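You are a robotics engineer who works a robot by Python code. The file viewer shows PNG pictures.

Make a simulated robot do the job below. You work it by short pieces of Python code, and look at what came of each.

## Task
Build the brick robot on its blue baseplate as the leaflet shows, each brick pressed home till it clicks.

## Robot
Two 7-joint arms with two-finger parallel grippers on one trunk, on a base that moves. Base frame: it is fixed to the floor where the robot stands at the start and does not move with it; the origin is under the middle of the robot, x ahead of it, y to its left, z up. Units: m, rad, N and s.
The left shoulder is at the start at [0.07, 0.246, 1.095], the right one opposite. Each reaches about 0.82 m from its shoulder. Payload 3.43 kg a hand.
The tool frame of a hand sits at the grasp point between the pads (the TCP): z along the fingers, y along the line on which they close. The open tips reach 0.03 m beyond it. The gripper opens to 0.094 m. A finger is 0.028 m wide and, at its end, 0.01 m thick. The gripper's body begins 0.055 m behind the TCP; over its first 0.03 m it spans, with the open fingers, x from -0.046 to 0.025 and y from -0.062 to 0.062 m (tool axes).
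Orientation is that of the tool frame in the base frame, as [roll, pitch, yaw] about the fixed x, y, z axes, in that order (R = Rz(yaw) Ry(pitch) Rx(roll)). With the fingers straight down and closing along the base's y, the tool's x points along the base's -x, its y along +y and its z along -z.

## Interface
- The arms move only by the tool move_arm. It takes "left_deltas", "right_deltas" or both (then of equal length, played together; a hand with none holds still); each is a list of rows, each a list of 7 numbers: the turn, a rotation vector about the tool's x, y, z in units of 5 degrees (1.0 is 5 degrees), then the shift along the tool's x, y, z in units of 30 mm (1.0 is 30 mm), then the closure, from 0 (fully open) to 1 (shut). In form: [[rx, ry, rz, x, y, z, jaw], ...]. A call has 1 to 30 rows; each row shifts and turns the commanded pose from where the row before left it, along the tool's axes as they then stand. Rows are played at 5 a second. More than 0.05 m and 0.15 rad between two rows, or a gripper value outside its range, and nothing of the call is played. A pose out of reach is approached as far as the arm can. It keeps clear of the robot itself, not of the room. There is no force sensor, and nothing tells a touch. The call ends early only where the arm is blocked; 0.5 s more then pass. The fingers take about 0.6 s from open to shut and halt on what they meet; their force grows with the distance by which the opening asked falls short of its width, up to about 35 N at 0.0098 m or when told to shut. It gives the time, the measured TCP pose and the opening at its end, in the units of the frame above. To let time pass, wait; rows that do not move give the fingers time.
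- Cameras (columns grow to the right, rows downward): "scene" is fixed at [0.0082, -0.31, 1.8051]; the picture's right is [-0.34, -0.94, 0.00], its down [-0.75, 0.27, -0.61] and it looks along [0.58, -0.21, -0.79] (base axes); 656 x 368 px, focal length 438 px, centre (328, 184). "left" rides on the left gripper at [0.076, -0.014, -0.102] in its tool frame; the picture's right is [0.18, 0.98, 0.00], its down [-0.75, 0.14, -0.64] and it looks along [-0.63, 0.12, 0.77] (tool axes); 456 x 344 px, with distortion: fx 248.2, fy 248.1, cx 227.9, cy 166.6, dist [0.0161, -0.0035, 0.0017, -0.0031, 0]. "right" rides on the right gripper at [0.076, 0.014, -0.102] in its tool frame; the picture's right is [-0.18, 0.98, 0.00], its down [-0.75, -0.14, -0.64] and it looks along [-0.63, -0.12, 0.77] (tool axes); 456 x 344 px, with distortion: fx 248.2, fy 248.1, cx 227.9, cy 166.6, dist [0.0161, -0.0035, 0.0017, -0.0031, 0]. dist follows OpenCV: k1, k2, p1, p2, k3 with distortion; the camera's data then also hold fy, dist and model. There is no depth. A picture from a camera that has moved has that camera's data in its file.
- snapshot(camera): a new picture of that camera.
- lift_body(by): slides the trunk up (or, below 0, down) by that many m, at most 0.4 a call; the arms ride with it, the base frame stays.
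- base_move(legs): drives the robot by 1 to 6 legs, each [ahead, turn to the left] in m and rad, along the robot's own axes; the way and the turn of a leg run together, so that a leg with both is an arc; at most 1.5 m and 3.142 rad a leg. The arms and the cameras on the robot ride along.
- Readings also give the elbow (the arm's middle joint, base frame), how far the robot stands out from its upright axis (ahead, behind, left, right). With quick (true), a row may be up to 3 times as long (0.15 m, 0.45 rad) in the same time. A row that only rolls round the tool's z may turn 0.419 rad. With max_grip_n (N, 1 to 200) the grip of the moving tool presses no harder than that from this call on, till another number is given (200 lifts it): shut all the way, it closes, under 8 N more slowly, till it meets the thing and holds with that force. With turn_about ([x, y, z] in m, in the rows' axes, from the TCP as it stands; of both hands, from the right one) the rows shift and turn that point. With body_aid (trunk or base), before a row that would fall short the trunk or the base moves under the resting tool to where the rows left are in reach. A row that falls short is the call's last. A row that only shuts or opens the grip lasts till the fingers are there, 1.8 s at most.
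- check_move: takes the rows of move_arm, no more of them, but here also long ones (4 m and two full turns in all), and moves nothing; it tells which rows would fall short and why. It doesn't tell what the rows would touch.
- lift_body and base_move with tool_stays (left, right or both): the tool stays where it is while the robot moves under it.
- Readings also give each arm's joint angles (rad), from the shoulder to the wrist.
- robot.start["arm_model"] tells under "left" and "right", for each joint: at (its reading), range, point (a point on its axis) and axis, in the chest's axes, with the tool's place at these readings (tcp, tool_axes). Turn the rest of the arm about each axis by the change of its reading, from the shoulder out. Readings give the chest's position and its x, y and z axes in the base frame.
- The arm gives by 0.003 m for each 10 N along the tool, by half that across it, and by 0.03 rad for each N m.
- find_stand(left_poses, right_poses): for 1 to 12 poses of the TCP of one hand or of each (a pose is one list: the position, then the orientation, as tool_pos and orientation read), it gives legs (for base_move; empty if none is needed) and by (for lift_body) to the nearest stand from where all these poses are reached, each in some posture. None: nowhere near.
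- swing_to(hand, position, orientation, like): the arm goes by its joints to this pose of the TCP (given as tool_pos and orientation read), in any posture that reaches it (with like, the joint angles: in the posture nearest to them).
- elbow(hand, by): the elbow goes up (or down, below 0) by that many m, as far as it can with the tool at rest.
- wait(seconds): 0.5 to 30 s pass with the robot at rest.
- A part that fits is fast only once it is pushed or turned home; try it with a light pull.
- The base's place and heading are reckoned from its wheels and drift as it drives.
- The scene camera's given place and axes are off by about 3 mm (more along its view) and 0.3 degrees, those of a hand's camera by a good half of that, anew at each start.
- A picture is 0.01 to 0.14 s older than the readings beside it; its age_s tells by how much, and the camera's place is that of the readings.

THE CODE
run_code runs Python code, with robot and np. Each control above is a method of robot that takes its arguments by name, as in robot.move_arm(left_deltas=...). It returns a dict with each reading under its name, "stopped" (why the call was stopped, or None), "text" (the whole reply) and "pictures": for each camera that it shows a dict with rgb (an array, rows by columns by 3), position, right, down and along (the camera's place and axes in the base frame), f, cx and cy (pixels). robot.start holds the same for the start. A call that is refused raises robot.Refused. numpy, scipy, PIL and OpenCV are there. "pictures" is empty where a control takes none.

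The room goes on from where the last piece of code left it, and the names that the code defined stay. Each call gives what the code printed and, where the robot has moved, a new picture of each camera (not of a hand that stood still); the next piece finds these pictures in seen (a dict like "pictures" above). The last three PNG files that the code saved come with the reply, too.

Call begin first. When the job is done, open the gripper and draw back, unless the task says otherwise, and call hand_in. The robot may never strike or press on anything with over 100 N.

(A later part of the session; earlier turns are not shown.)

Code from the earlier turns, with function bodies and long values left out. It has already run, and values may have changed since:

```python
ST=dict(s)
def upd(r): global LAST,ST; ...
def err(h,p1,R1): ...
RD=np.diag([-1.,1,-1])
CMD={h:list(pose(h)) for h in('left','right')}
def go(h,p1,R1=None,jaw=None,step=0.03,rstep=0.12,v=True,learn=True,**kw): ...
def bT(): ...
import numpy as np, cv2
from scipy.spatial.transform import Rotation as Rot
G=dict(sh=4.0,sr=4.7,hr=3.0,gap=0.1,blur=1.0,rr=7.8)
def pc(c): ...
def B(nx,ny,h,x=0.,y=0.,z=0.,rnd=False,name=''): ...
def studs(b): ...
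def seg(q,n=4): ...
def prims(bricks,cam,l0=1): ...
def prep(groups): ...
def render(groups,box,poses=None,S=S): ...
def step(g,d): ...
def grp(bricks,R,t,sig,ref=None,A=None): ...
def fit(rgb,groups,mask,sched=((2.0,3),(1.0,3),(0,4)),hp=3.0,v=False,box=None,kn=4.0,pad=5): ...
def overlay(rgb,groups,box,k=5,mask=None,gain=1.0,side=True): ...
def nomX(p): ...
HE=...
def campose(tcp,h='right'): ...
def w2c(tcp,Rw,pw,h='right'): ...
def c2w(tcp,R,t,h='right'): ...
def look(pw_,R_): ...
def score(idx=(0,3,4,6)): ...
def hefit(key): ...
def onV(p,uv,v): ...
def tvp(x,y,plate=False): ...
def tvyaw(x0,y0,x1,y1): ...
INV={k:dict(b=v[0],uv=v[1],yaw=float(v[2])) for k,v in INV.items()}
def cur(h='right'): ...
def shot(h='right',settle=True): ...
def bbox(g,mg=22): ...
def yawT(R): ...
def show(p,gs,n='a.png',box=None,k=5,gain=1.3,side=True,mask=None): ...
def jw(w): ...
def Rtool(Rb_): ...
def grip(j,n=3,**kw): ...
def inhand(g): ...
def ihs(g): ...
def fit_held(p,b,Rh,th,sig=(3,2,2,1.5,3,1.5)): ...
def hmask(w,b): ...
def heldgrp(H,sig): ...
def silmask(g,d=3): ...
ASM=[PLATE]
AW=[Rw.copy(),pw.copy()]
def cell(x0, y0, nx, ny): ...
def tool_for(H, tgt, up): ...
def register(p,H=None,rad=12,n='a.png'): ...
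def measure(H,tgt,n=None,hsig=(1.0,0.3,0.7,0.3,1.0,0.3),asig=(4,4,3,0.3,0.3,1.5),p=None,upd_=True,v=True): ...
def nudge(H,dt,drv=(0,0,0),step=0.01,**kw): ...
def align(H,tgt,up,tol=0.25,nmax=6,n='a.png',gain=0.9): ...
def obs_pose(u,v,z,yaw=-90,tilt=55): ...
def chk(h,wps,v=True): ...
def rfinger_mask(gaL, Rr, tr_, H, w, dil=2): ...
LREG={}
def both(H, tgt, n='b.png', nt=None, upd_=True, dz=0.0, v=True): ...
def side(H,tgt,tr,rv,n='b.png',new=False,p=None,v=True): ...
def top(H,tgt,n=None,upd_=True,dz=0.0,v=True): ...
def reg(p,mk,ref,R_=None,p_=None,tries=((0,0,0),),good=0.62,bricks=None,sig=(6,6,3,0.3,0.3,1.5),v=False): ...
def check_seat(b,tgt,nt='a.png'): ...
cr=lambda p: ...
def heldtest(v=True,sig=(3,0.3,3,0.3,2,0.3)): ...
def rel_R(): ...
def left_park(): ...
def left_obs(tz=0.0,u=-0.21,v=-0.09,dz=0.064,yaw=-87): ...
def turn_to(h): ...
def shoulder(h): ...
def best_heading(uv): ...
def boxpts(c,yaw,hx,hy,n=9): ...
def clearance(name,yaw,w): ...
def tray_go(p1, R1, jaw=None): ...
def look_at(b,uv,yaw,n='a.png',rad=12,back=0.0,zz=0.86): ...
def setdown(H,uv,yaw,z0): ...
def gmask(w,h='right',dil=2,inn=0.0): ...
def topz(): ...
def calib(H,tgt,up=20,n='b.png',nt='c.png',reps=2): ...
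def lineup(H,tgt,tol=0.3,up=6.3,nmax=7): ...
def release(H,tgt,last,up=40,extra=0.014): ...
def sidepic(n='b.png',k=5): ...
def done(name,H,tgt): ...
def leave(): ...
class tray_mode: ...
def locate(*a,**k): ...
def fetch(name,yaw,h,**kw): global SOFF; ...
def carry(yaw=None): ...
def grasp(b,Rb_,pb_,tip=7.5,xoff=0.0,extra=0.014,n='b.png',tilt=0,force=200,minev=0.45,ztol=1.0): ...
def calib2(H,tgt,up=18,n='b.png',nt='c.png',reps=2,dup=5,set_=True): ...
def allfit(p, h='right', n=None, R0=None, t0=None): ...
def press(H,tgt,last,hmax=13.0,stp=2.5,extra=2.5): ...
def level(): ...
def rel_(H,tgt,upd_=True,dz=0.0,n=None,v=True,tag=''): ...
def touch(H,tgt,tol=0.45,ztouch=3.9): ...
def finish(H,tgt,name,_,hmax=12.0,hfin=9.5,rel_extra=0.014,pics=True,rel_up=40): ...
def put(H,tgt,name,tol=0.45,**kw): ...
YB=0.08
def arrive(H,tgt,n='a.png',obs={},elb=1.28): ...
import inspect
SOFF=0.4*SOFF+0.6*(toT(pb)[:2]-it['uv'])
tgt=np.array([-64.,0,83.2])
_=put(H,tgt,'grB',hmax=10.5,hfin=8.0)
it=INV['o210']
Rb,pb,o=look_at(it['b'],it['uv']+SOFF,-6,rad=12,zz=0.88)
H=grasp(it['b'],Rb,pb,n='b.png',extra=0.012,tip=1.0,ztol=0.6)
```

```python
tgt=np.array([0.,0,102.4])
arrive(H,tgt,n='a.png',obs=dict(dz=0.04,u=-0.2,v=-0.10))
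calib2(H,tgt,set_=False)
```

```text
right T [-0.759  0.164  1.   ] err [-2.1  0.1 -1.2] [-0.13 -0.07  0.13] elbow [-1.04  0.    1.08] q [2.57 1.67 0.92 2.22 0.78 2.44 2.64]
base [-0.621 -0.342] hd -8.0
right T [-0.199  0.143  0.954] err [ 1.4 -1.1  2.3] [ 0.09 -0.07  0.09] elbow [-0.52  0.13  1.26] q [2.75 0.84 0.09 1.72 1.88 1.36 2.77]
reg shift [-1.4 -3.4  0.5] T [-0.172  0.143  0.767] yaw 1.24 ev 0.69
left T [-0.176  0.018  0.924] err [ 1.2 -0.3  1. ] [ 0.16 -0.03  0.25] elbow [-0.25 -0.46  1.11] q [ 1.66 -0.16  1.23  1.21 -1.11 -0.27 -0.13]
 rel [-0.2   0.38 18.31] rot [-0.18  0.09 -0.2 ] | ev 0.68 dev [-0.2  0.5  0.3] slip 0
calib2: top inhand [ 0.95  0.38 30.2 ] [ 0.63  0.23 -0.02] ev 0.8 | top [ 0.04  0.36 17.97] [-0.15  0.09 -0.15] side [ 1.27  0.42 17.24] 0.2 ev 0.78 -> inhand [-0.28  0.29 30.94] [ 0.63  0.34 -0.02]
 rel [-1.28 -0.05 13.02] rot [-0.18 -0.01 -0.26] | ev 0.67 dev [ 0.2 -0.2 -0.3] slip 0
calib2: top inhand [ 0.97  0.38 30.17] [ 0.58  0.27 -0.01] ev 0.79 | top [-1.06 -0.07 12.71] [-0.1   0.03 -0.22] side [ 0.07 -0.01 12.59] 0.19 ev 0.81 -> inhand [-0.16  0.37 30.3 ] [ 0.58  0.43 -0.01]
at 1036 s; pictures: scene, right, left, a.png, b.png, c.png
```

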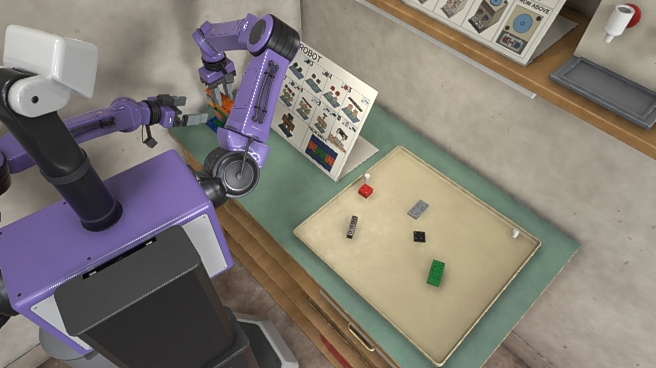

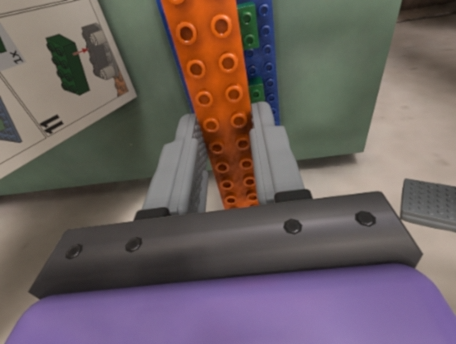

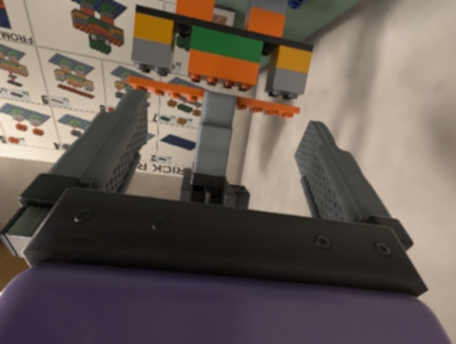

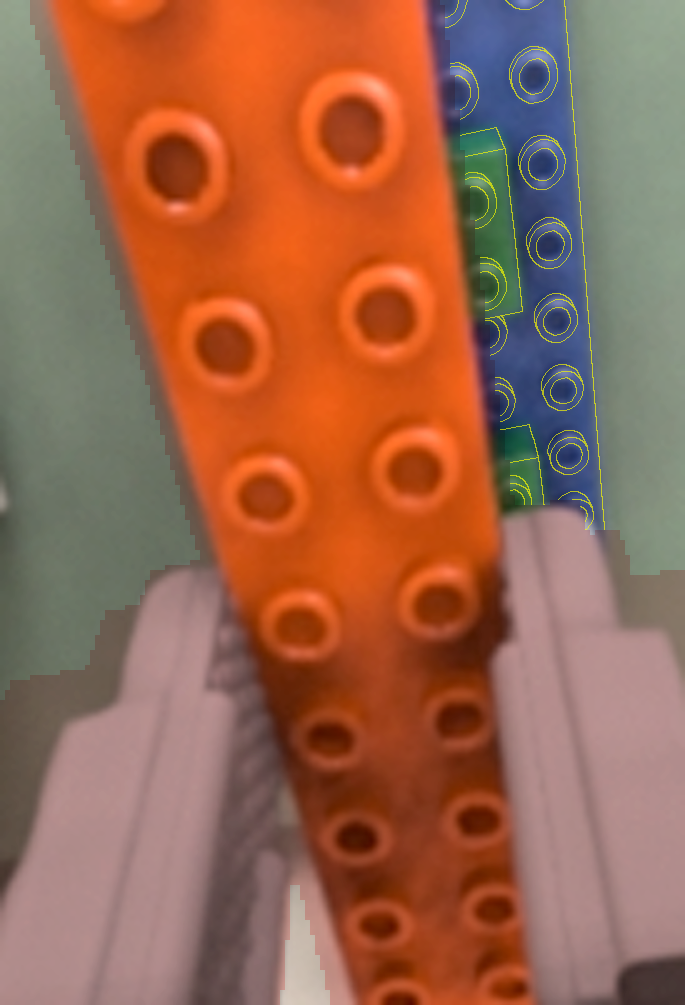

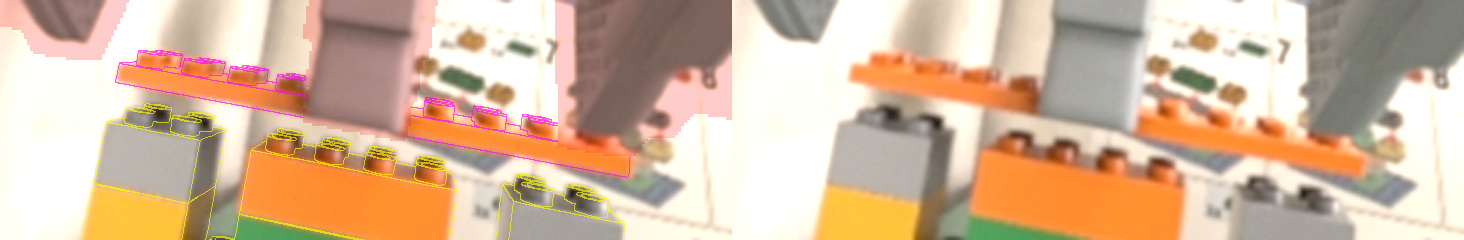

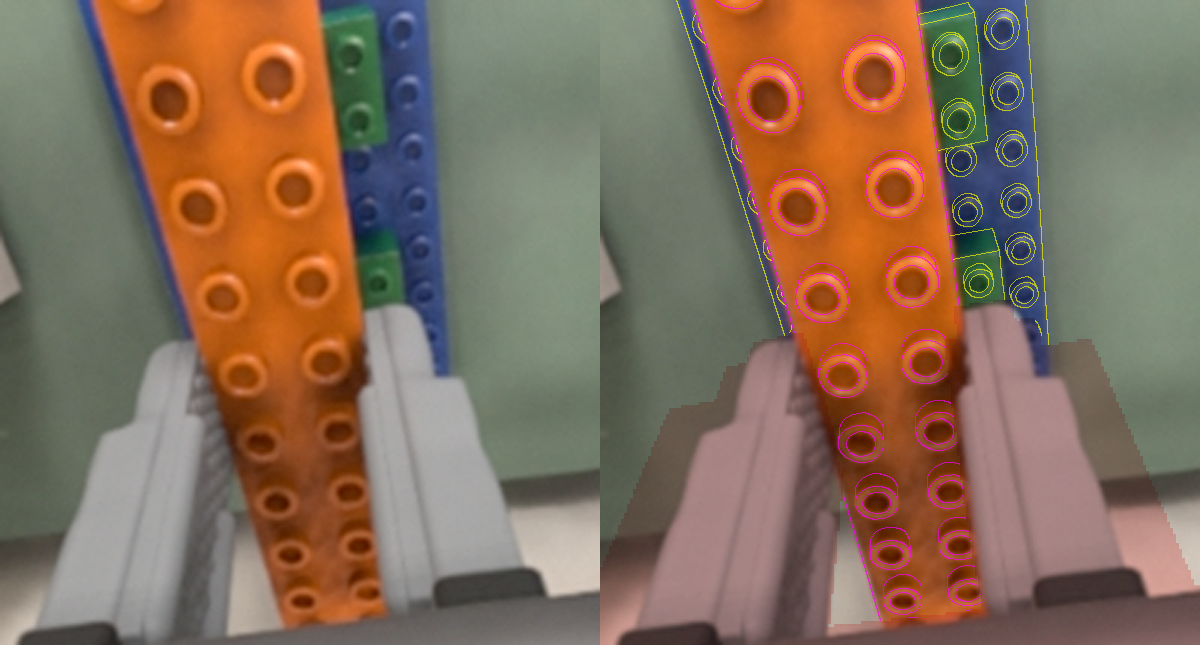

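```python
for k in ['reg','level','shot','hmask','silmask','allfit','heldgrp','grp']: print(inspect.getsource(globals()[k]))
def biascheck(H,tgt,zc=20.0,n=None):
    p=shot();gh=heldgrp(H,[0]*6);mk=hmask(0,H['b'])&silmask(gh,4);level();p['cmd']=(p['cmd'][0],p['est'][1])
    ga,o=reg(p,mk,tgt,tries=((0,0,0),),good=0.5,sig=(4,4,3,0.03,0.03,1.5));o=fit(p['rgb'],[ga],mk,sched=((0,6),))
    hi=[b for b in ASM if b['z']>zc]
    gA=grp(ASM,ga['R'],ga['t'],(4,4,3,0.5,0.5,1.0),ref=tgt);oA=fit(p['rgb'],[gA],mk,sched=((0.7,3),(0,6)))
    mlo=mk&silmask(grp(hi,ga['R'],ga['t'],[0]*6),3)
    gl,ol=reg(p,mlo,tgt,tries=((0,0,0),),good=0.5,sig=(4,4,3,0.03,0.03,1.5));ol=fit(p['rgb'],[gl],mlo,sched=((0,6),))
    out=[]
    for nm,g,oo in (('level',ga,o),('free',gA,oA),('low',gl,ol)):
        tr=g['R'].T@(gh['t']-g['t'])-tgt;rv=Rot.from_matrix(g['R'].T@gh['R']).as_rotvec(degrees=True);out.append((tr,rv))
        print(nm,tr.round(2),rv.round(2),round(oo['ev'],2))
    if n: show(p,[gA,gh],n,box=(120,0,340,215),mask=mk)
    return out
nudge(H,[0,0,8]);nudge(H,[0,-34,0]);r1=biascheck(H,tgt,n='a.png')
```

```text
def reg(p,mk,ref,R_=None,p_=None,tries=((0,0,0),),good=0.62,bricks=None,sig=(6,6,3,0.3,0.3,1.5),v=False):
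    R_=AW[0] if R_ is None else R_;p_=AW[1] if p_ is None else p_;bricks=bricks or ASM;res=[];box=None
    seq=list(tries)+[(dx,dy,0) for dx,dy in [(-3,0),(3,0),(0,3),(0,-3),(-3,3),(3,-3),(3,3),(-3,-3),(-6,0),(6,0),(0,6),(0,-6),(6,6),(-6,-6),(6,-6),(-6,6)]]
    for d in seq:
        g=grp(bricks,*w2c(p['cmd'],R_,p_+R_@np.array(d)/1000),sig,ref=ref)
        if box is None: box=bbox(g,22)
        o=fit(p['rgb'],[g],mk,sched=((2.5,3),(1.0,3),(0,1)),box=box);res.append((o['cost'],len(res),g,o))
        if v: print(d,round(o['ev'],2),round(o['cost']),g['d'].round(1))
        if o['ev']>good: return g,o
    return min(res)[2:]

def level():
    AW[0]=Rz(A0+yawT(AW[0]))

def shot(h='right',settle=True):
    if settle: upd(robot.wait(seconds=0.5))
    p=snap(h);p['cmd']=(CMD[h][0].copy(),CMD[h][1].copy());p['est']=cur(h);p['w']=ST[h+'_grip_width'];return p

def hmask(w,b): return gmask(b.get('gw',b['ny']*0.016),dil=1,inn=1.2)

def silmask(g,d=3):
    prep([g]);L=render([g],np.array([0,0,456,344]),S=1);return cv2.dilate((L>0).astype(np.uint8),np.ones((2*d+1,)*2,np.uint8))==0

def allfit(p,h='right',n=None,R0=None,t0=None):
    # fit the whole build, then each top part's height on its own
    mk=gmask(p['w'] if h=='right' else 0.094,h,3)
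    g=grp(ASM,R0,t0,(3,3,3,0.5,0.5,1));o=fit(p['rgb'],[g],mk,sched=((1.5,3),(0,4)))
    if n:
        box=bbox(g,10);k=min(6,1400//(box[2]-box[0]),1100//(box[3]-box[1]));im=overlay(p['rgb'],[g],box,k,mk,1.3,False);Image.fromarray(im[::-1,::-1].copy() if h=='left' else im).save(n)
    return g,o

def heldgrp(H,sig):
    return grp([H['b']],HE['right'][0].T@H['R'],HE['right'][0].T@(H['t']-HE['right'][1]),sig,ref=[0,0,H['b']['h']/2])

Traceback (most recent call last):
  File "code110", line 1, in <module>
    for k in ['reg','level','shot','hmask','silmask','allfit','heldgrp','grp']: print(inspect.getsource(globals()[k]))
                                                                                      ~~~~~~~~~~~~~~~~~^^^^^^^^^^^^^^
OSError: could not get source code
at 1036 s; pictures: none, as the robot has not moved
```

```python
def biascheck(H,tgt,zc=20.0,n=None):
    p=shot();gh=heldgrp(H,[0]*6);mk=hmask(0,H['b'])&silmask(gh,4);level();p['cmd']=(p['cmd'][0],p['est'][1])
    ga,o=reg(p,mk,tgt,tries=((0,0,0),),good=0.5,sig=(4,4,3,0.03,0.03,1.5));o=fit(p['rgb'],[ga],mk,sched=((0,6),))
    hi=[b for b in ASM if b['z']>zc]
    gA=grp(ASM,ga['R'],ga['t'],(4,4,3,0.5,0.5,1.0),ref=tgt);oA=fit(p['rgb'],[gA],mk,sched=((0.7,3),(0,6)))
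    mlo=mk&silmask(grp(hi,ga['R'],ga['t'],[0]*6),3)
    gl,ol=reg(p,mlo,tgt,tries=((0,0,0),),good=0.5,sig=(4,4,3,0.03,0.03,1.5));ol=fit(p['rgb'],[gl],mlo,sched=((0,6),))
    out=[]
    for nm,g,oo in (('level',ga,o),('free',gA,oA),('low',gl,ol)):
        tr=g['R'].T@(gh['t']-g['t'])-tgt;rv=Rot.from_matrix(g['R'].T@gh['R']).as_rotvec(degrees=True);out.append((tr,rv))
        print(nm,tr.round(2),rv.round(2),round(oo['ev'],2))
    if n: show(p,[gA,gh],n,box=(120,0,340,215),mask=mk)
    return out
H['t']=np.array([0.96,0.38,30.2])
nudge(H,[0,0,8]);nudge(H,[0,-34,0]);r1=biascheck(H,tgt,n='a.png')
```

```text
level [ -1.59 -34.42  20.27] [-0.21  0.03  0.2 ] 0.85
free [ -1.51 -34.39  20.21] [-0.25  0.24  0.2 ] 0.86
low [ -1.43 -34.44  19.38] [-0.18 -0.01  0.35] 0.84
at 1038 s; pictures: scene, right, a.png
```

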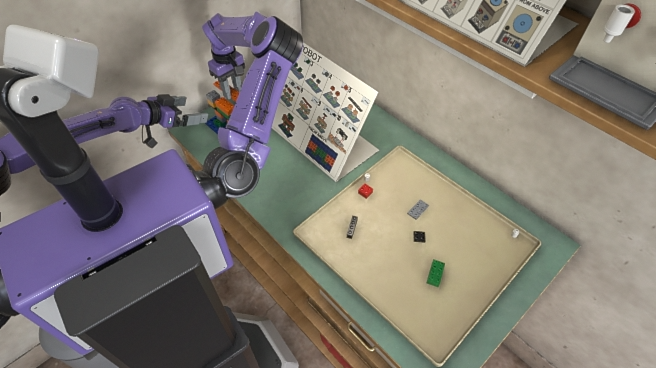

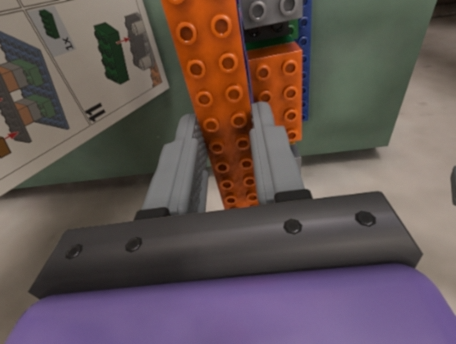

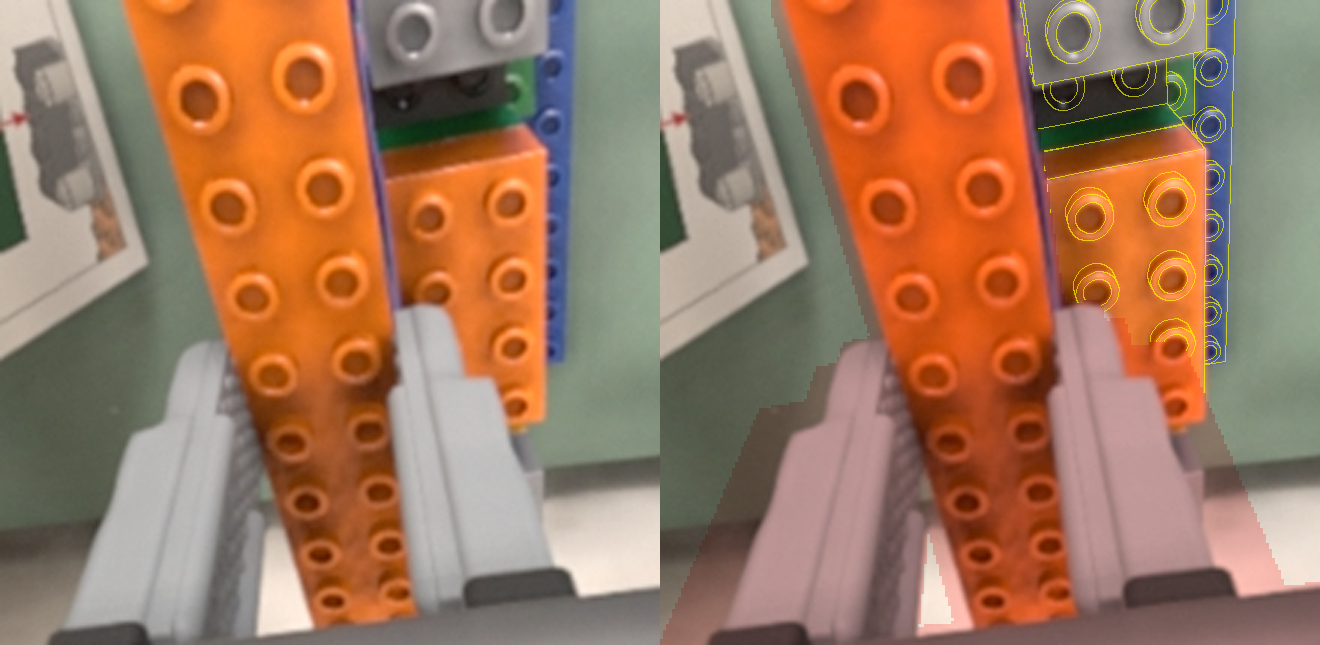

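```python
H['R']=Rot.from_rotvec(np.radians([0.45,0.3,-0.01])).as_matrix()@RD
H['top']=dict(R=Rot.from_rotvec(np.radians([0.6,0.25,-0.01])).as_matrix()@RD,t=np.array([0.96,0.38,30.2]))
H['t']=np.array([0.5,0.42,30.2])
go('right',*tool_for(H,tgt,14),learn=False,v=False,step=0.015)
_=lineup(H,tgt,tol=0.4,nmax=6);side(H,tgt,_[0],_[1],'b.png');
```

```text
al rel [ 0.34 -0.43  5.11] rot [-0.    0.11 -0.14] | ev 0.65 dev [ 0.3 -0.4 -1.6] slip -0.0
  al rel [-0.28  0.06  5.68] rot [-0.    0.12 -0.28] | ev 0.66 dev [-0.4  0.2 -0.3] slip -0.0
  al rel [-0.11 -0.17  6.39] rot [0.02 0.09 0.4 ] | ev 0.65 dev [-0.1 -0.2  0.2] slip 0.0
  al rel [-0.23 -0.42  7.27] rot [ 0.01  0.08 -0.22] | ev 0.66 dev [-0.2 -0.4  0.9] slip -0.0
  al rel [-0.21  0.75  6.57] rot [-0.    0.1  -0.25] | ev 0.68 dev [-0.2  0.8  0. ] slip 0.0
  al rel [-0.09  0.48  6.24] rot [0.02 0.09 0.34] | ev 0.67 dev [-0.   0.3 -0.1] slip 0.0
   side [0.2  0.81 6.46] [-0.06  0.1   0.27] ev 0.84 sd [0.08 0.04]
at 1046 s; pictures: scene, right, b.png
```

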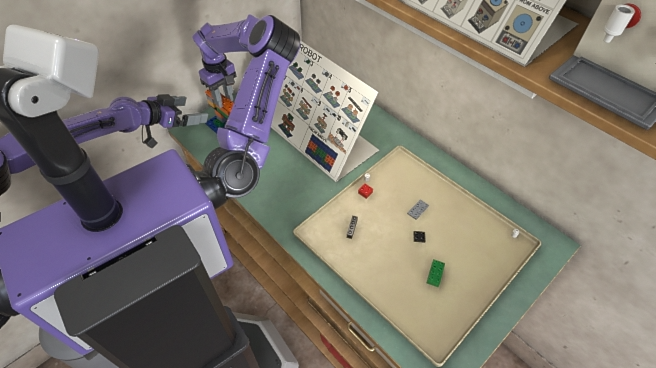

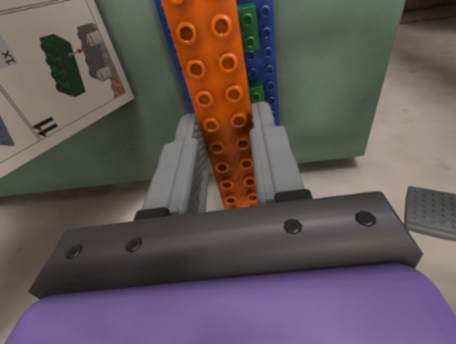

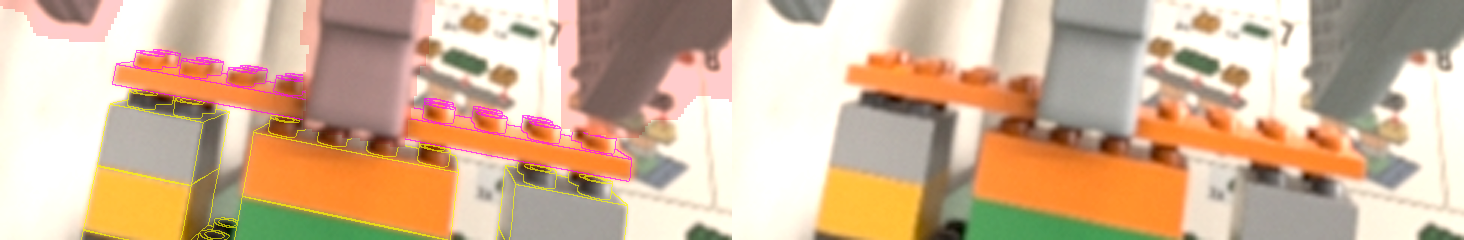

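```python
nudge(H,[0,-0.3,-0.8],[0,0,-0.12]);_=rel_(H,tgt)
_=touch(H,tgt,tol=0.4);side(H,tgt,_[0],_[1],'b.png');
```

```text
rel [0.09 0.23 5.58] rot [0.02 0.1  0.26] | ev 0.68 dev [0.2 0.  0.1] slip -0.0
  touch rel [ 0.15 -0.    4.22] rot [0.02 0.09 0.3 ] | ev 0.65 dev [ 0.1 -0.2 -0.4] slip -0.01
  touch rel [ 0.4  -0.5   3.46] rot [ 0.    0.01 -0.11] | ev 0.64 dev [ 0.4 -0.7  0.2] slip -0.01
   side [ 0.62 -0.28  3.62] [-0.05 -0.07 -0.17] ev 0.86 sd [0.08 0.03]
at 1050 s; pictures: scene, b.png
```

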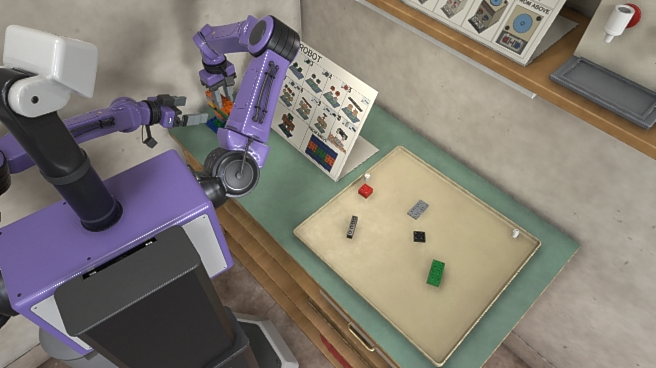

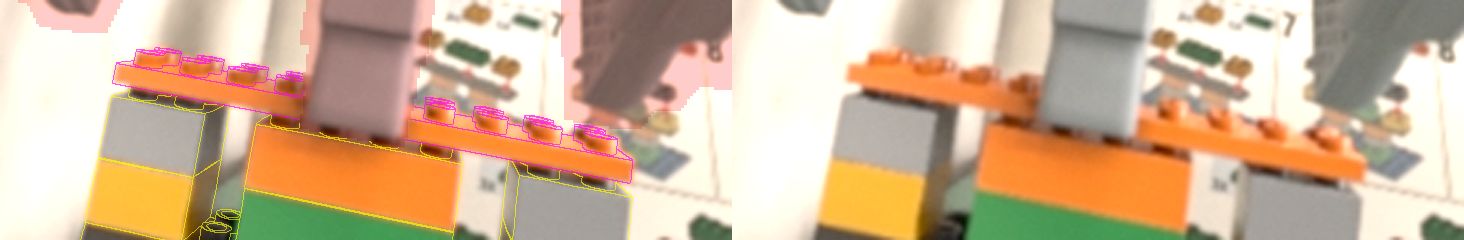

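```python
for i in range(9):
    held=_[2]['dev'][2]
    if held>19: break
    nudge(H,[0,0,-2.5],step=0.003)
    if LAST.get('bad'): print('bad');break
    _=rel_(H,tgt,upd_=False,dz=held+2.0,tag='press')
    if _[0][2]<1.0 or abs(_[2]['slip'])>0.8: break
side(H,tgt,_[0],_[1],'b.png');
```

```text
press rel [ 0.42 -0.49  2.93] rot [-0.11 -0.03 -0.13] | ev 0.63 dev [ 0.4 -0.6  2.2] slip -0.01
press rel [ 0.51 -0.49  2.85] rot [-0.12 -0.03 -0.09] | ev 0.62 dev [ 0.5 -0.6  4.6] slip -0.02
press rel [ 0.56 -0.47  2.79] rot [-0.17 -0.02 -0.01] | ev 0.63 dev [ 0.5 -0.5  7. ] slip -0.01
press rel [ 0.51 -0.64  2.84] rot [-0.17 -0.02 -0.07] | ev 0.64 dev [ 0.5 -0.7  9.6] slip -0.01
press rel [ 0.6  -0.66  2.67] rot [-0.17  0.   -0.05] | ev 0.64 dev [ 0.6 -0.7 11.9] slip -0.0
press rel [ 0.65 -0.61  2.39] rot [-0.2  -0.13 -0.04] | ev 0.63 dev [ 0.5 -0.7 14.1] slip 0.04
press rel [ 0.88 -0.67  2.51] rot [-0.29 -0.25 -0.07] | ev 0.64 dev [ 0.7 -0.7 16.7] slip 0.13
press rel [ 1.11 -0.79  2.17] rot [-0.35 -0.26 -0.11] | ev 0.64 dev [ 0.9 -0.8 18.9] slip 0.24
press rel [ 1.17 -0.86  1.61] rot [-0.38 -0.34 -0.13] | ev 0.64 dev [ 1.  -0.8 20.8] slip 0.85
   side [0.69 4.85 3.6 ] [-0.98 -0.04 -0.65] ev 0.84 sd [0.1  0.03]
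at 1058 s; pictures: scene, left, b.png
```

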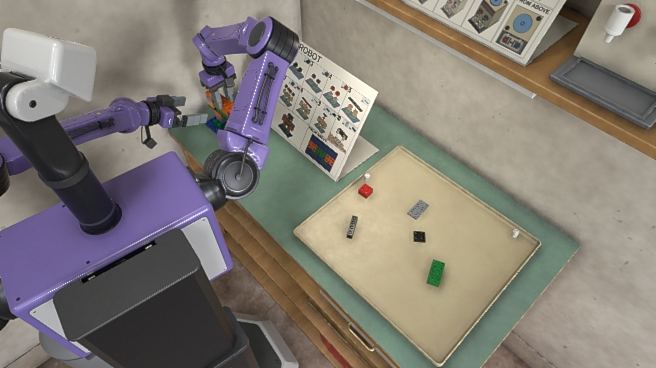

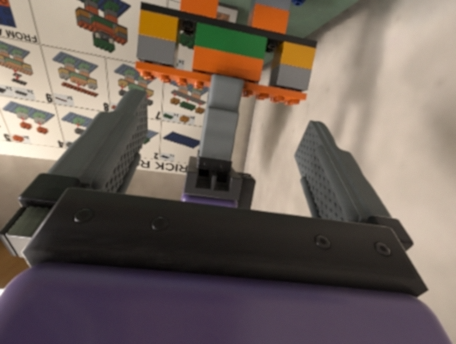

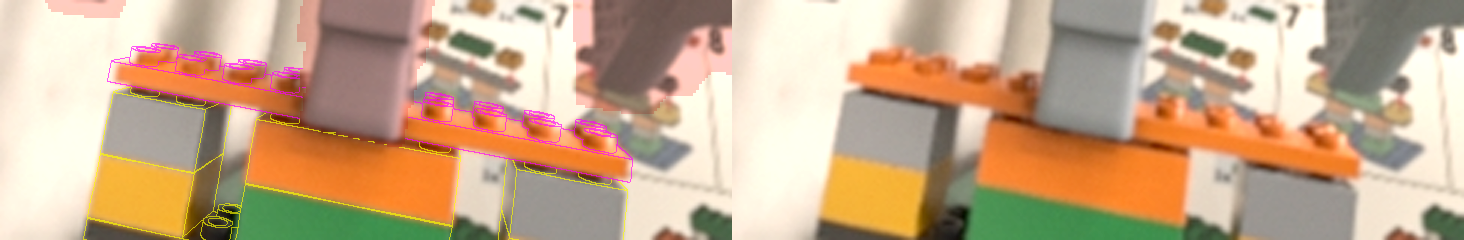

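```python
d=_[2]['dev'];nudge(H,[0,0,d[2]-2.0],step=0.005);_=rel_(H,tgt,upd_=False,dz=2.0,tag='eased')
release(H,tgt,_,extra=0.014,up=30)
check_seat(H['b'],tgt,'a.png');sidepic(k=4);
```

```text
eased rel [ 1.23 -0.87  1.73] rot [-0.17 -0.31 -0.07] | ev 0.65 dev [ 1.  -0.9  2.1] slip 0.84
seat: rel [ 0.05 -0.21  2.09] -> z if x=0: 2.19 rot [ 0.11  0.2  -0.04] ev 0.84
at 1064 s; pictures: scene, right, left, a.png, b.png
```

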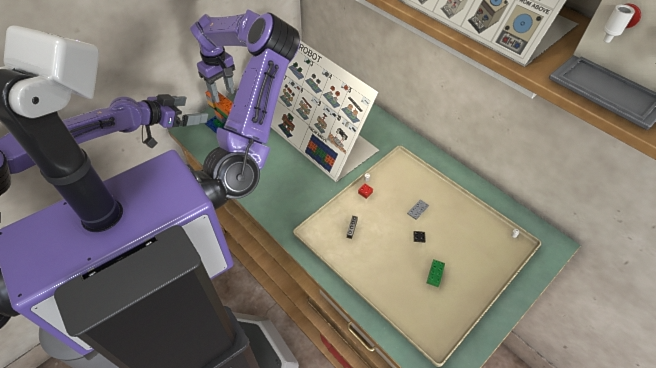

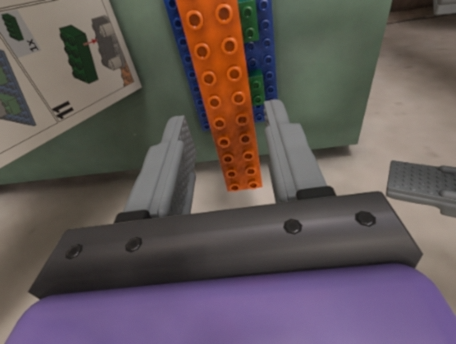

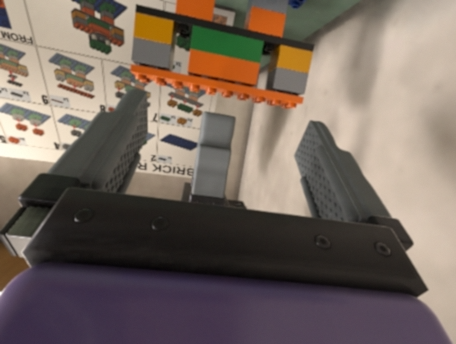

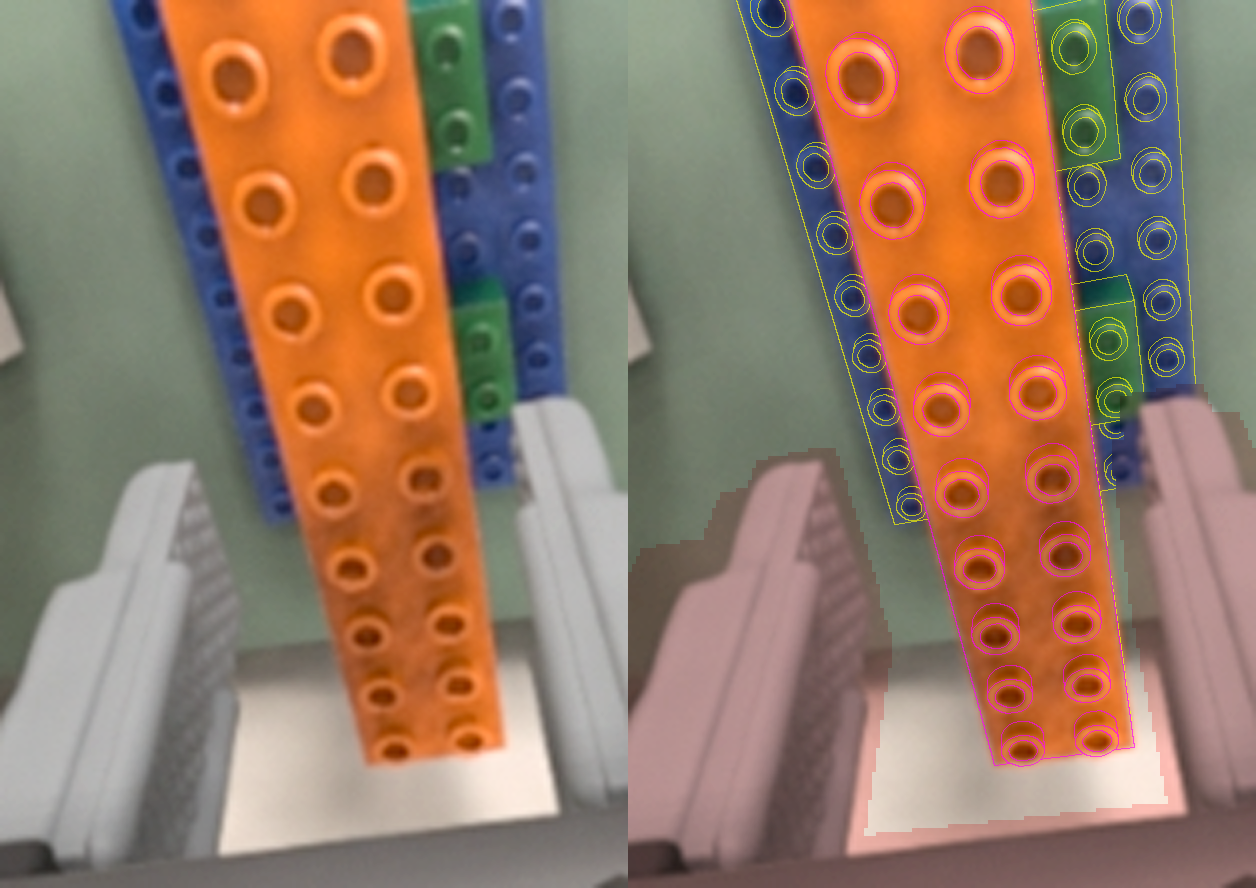

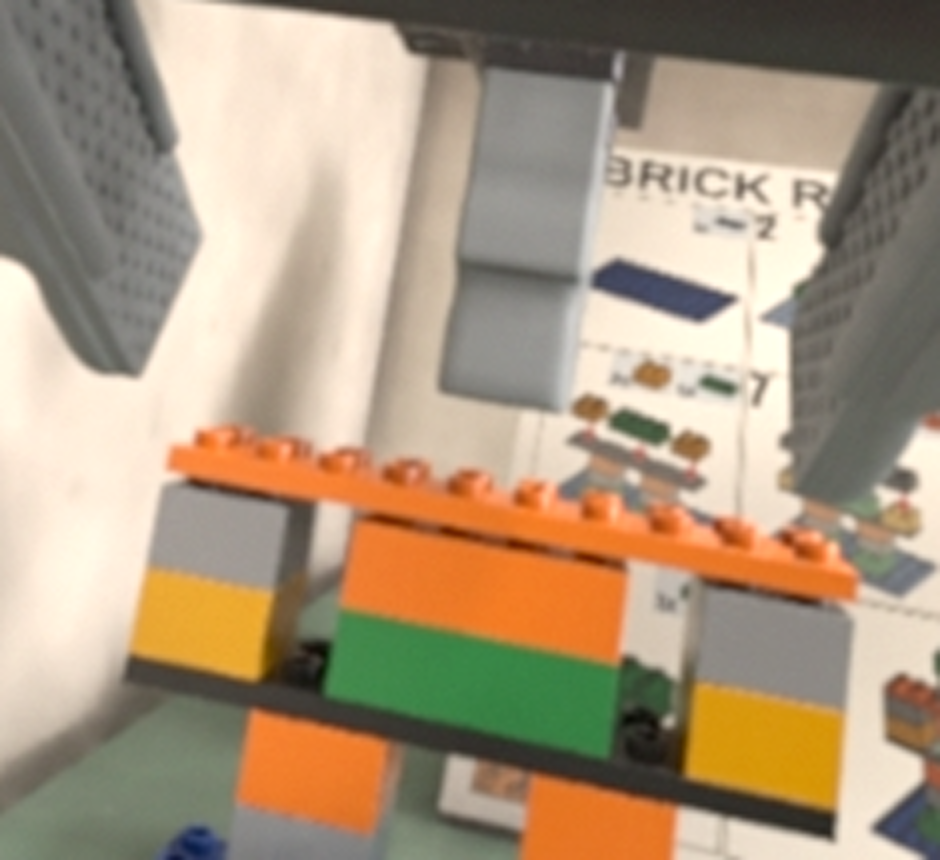

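```python
PL=dict(H['b'],x=0.,y=0.,z=102.4,name='o210');Hpl=H
HP=dict(R=RD.copy(),t=np.array([0,0.35,30.]))
def tips(ref,dz=0.0,n=None,extra=None,v=True,tag=''):
    # fingertip place in assembly mm, by registration on the lower build; and the plate's height and tilt
    p=shot();level();p['cmd']=(p['cmd'][0],p['est'][1]);mk=gmask(p['w'],dil=2)
    g0=grp([extra],*w2c(p['cmd'],AW[0],AW[1]-[0,0,dz/1000]),[0]*6)
    ga,o=reg(p,mk&silmask(g0,5),ref,p_=AW[1]-[0,0,dz/1000],tries=((0,0,0),(0,0,2.5),(0,0,-2.5)),good=0.55,sig=(4,4,3,0.03,0.03,1.5))
    gp=grp([dict(extra,x=0,y=0,z=0)],ga['R'],ga['R']@[extra['x'],extra['y'],extra['z']]+ga['t'],(0.3,0.3,2,0.3,1.0,0.2))
    o=fit(p['rgb'],[ga,gp],mk,sched=((1.5,3),(0,5)))
    tc=HE['right'][0].T@(HP['t']-HE['right'][1]);tp=ga['R'].T@(tc-ga['t'])
    aw=c2w(p['cmd'],ga['R'],ga['t']);dev=AW[0].T@((AW[1]+AW[0]@ref/1000)-(aw[1]+aw[0]@ref/1000))*1000
    pr=ga['R'].T@(gp['t']-ga['t'])-[extra['x'],extra['y'],102.4];rv=Rot.from_matrix(ga['R'].T@gp['R']).as_rotvec(degrees=True)
    if v: print(tag,'tips',tp.round(2),'dev',dev.round(1),'plate',pr.round(2),rv.round(2),'ev',round(o['ev'],2))
    if n: show(p,[ga,gp],n,box=(120,0,340,215),mask=mk)
    return tp,dev,pr,rv,aw
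def sideplate(pl,n=None,v=True):
    p=shot('left',settle=False);mk=gmask(0.094,'left',4);bl=G['blur'];G['blur']=0.95
    try:
        R0,t0=LREG['R'],LREG['t'];c=np.array([pl['x'],pl['y'],pl['z']])
        tp=AW[0].T@(cur('right')[0]-AW[1])*1000
        fg=grp([dict(B(2,2,60.),x=tp[0],y=0.,z=pl['z']+pl['h']+1.5)],R0,t0,[0]*6);mk=mk&silmask(fg,3)
        ga=grp(ASM,R0,t0,(3,3,3,0.3,0.3,0.3),ref=c);fit(p['rgb'],[ga],mk&silmask(grp([pl],R0,t0,[0]*6),5),sched=((2.5,3),(1.0,3),(0,2)))
        gp=grp([dict(pl,x=0,y=0,z=0)],ga['R'],ga['R']@c+ga['t'],(0.5,0.02,2,0.05,1.0,0.05),A=ga['R'])
        ga=grp(ASM,ga['R'],ga['t'],(1,0.3,1,0.1,0.2,0.1),ref=c)
        o=fit(p['rgb'],[ga,gp],mk,sched=((1.0,3),(0,5)));LREG.update(R=ga['R'],t=ga['t'])
    finally: G['blur']=bl
    t2=ga['R'].T@(gp['t']-ga['t'])-c*[1,1,0]-[0,0,102.4];r2=Rot.from_matrix(ga['R'].T@gp['R']).as_rotvec(degrees=True);s=np.radians(r2[1])*64
    if v: print('   side: z mid %.2f left %.2f right %.2f'%(t2[2],t2[2]-s,t2[2]+s),t2.round(2),'ev',round(o['ev'],2))
    return t2[2],t2[2]-s,t2[2]+s
LREG.clear();side(Hpl,tgt,np.array([0,0,2.4]),np.zeros(3),None)
grip(jw(0.006),4)
ref=np.array([46.,0,115.5]);ex=dict(PL,z=104.6)
go('right',*tool_for(HP,ref,12),learn=False,v=False,step=0.015)
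r=tips(ref,extra=ex,n='a.png');AW[0],AW[1]=r[4]
go('right',*tool_for(HP,ref,3),learn=False,v=False,step=0.006)
r=tips(ref,extra=ex,n='a.png');AW[0],AW[1]=r[4];sideplate(ex);sidepic(k=4);print(ST['right_grip_width'])
```

```text
side [0.89 0.15 2.73] [ 0.06 -0.01  0.06] ev 0.87 sd [0.09 0.03]
 tips [ 45.76   0.11 127.94] dev [-0.2  0.8  0.4] plate [ 0.19 -0.31  2.35] [-0.15  1.33 -0.2 ] ev 0.89
 tips [ 45.55  -0.48 117.85] dev [-0.4 -0.5 -0.6] plate [-0.15 -0.35  2.39] [-0.22  1.52 -0.29] ev 0.89
   side: z mid 2.68 left 2.74 right 2.62 [0.68 0.09 2.68] ev 0.88
0.0053
at 1068 s; pictures: scene, right, a.png, b.png
```

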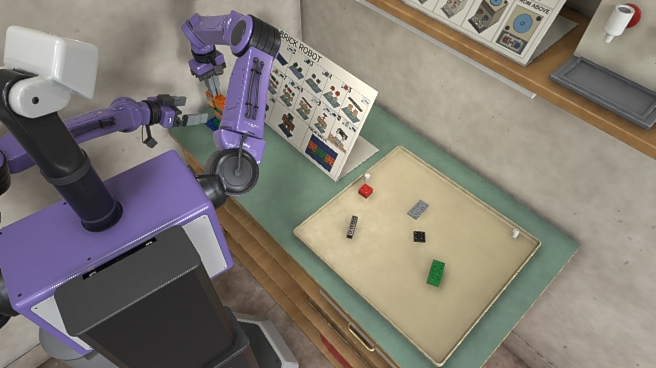

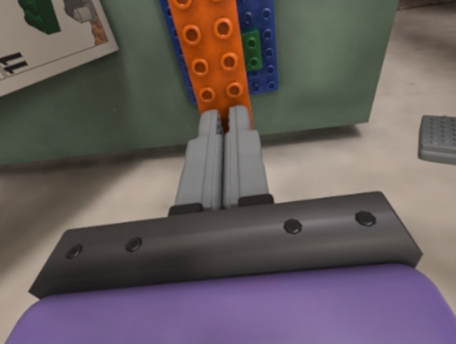

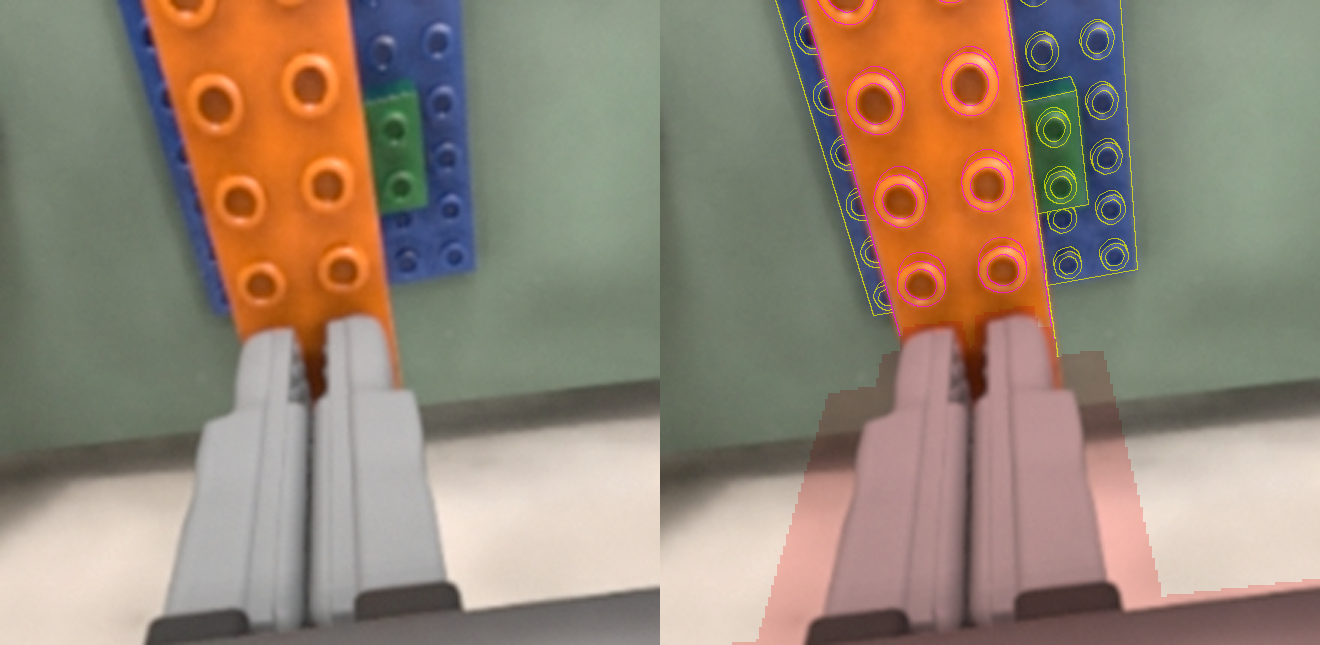

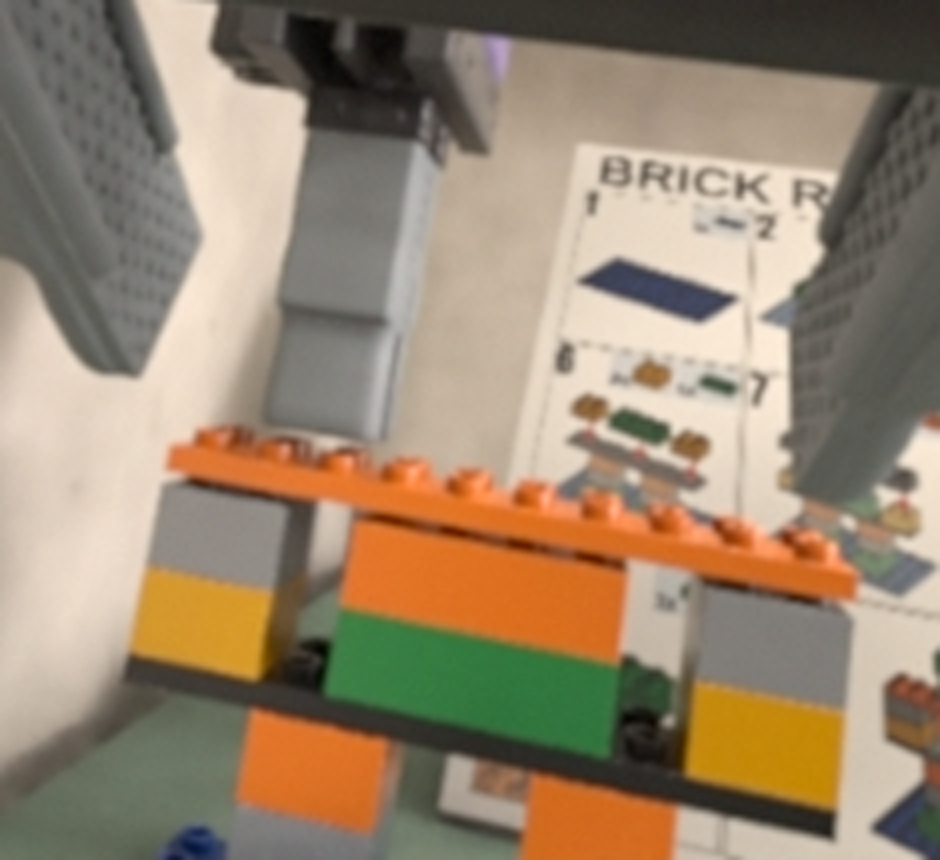

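```python
nudge(HP,[0,0.3,-3.0],step=0.003);r=tips(ref,extra=ex,dz=0.5);s=sideplate(ex)
for i in range(7):
    held=r[1][2]
    if held>13.5: break
    nudge(HP,[0,0,-2.5],step=0.003)
    if LAST.get('bad'): print('bad');break
    r=tips(ref,extra=ex,dz=held+2.2);s=sideplate(ex)
    if s[1]<0.7: break
sidepic(k=4);
```

```text
tips [ 46.92   0.31 114.41] dev [ 1.4  0.5 -0.4] plate [-0.04 -0.32  1.84] [-0.2   1.32 -0.34] ev 0.88
   side: z mid 2.70 left 2.82 right 2.59 [0.69 0.11 2.7 ] ev 0.88
 tips [ 47.04   0.26 114.13] dev [1.5 0.4 1.8] plate [ 0.02 -0.34  1.99] [-0.2   1.47 -0.37] ev 0.88
   side: z mid 2.67 left 2.76 right 2.59 [ 0.69 -0.    2.67] ev 0.88
 tips [ 47.14   0.46 114.16] dev [1.5 0.6 4.3] plate [ 0.15 -0.28  1.91] [-0.42  1.51 -0.38] ev 0.89
   side: z mid 2.65 left 2.73 right 2.57 [0.61 0.05 2.65] ev 0.88
 tips [ 47.24   0.56 114.15] dev [1.6 0.7 6.8] plate [ 0.34 -0.33  1.81] [-0.65  1.18 -0.28] ev 0.89
   side: z mid 2.72 left 2.79 right 2.65 [0.57 0.19 2.72] ev 0.88
 tips [ 47.34   0.52 113.95] dev [1.7 0.7 9.1] plate [ 0.32 -0.26  1.88] [-0.35  1.63 -0.37] ev 0.88
   side: z mid 2.66 left 2.67 right 2.65 [0.72 0.11 2.66] ev 0.89
 tips [ 47.31   0.47 114.03] dev [ 1.7  0.7 11.7] plate [ 0.26 -0.4   2.06] [-0.54  1.66 -0.29] ev 0.89
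   side: z mid 2.57 left 2.52 right 2.62 [0.59 0.08 2.57] ev 0.88
 tips [ 47.18   0.36 114.02] dev [ 1.5  0.6 14.2] plate [ 0.14 -0.55  2.06] [-0.79  1.57 -0.25] ev 0.89
   side: z mid 2.61 left 2.57 right 2.66 [0.51 0.2  2.61] ev 0.88
at 1075 s; pictures: scene, right, b.png
```

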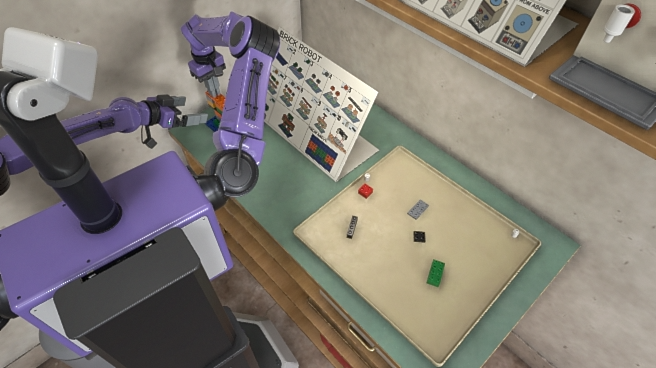

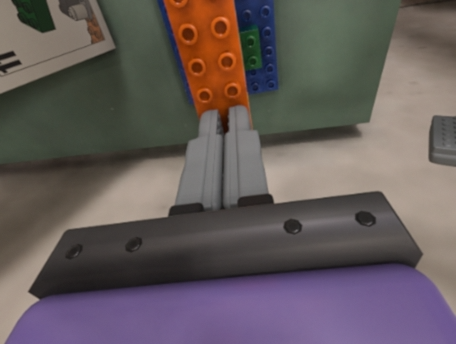

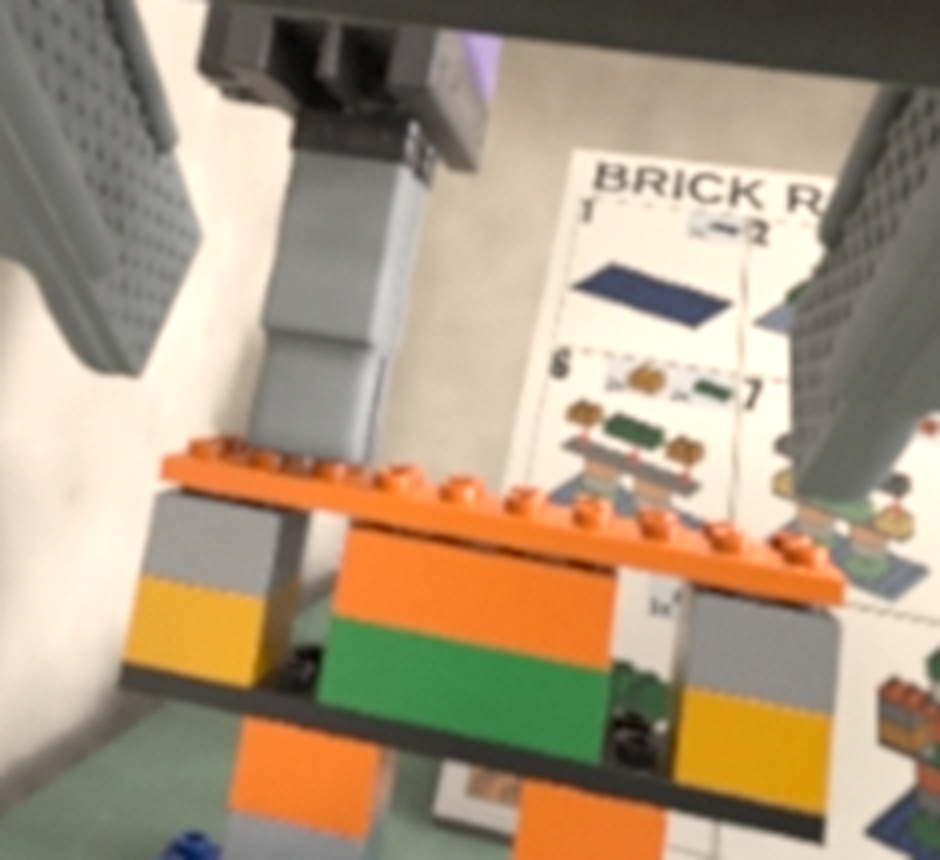

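```python
def give():
    e=err('right',*CMD['right']);print('   reading - command',e[0].round(1),e[1].round(2),'left',err('left',*CMD['left'])[0].round(1))
give();print([k for k in ST.keys()])
for i in range(2):
    held=r[1][2]
    nudge(HP,[0,0,-2.2],step=0.003)
    if LAST.get('bad'): print('bad');break
    r=tips(ref,extra=ex,dz=held+2.2);s=sideplate(ex);give()
    if s[1]<0.7: break
held=r[1][2];nudge(HP,[0,0,held+8],step=0.006);r=tips(ref,extra=ex);s=sideplate(ex);give()
sidepic(k=4);
```

```text
reading - command [ 0.2  3.  14.1] [-0.16 -0.4  -0.04] left [-2.6  1.1  2.8]
['stopped', 'text', 't', 'left_tool_pos', 'left_orientation', 'left_grip_width', 'left_joint angles', 'left_elbow', 'right_tool_pos', 'right_orientation', 'right_grip_width', 'right_joint angles', 'right_elbow', 'trunk travel left (down, up)', 'robot x, y, heading', 'stands out', 'chest position', 'chest axes', 'pictures', 'arm_model', "left joints allow a turn about the tool's z of", "right joints allow a turn about the tool's z of", 'taken', 'left hand out of reach, approached as far as the arm can']
 tips [ 47.43   0.41 112.25] dev [ 1.8  0.7 14.6] plate [ 0.34 -0.5   0.85] [-0.63  2.24 -0.21] ev 0.89
   side: z mid 1.98 left 0.49 right 3.47 [0.7  0.17 1.98] ev 0.87
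   reading - command [-0.6  2.9 14. ] [-0.31 -0.09  0.13] left [-3.7 -0.6  2.3]
 tips [ 46.03  -0.22 119.88] dev [ 0.5 -0.  -0.4] plate [-0.04 -0.41  1.46] [-0.58  2.9  -0.18] ev 0.89
   side: z mid 1.89 left 0.32 right 3.45 [0.67 0.04 1.89] ev 0.87
   reading - command [-0.2  0.  -0.9] [-0.16  0.24 -0.1 ] left [ 0.5 -0.  -0.2]
at 1078 s; pictures: scene, right, b.png
```

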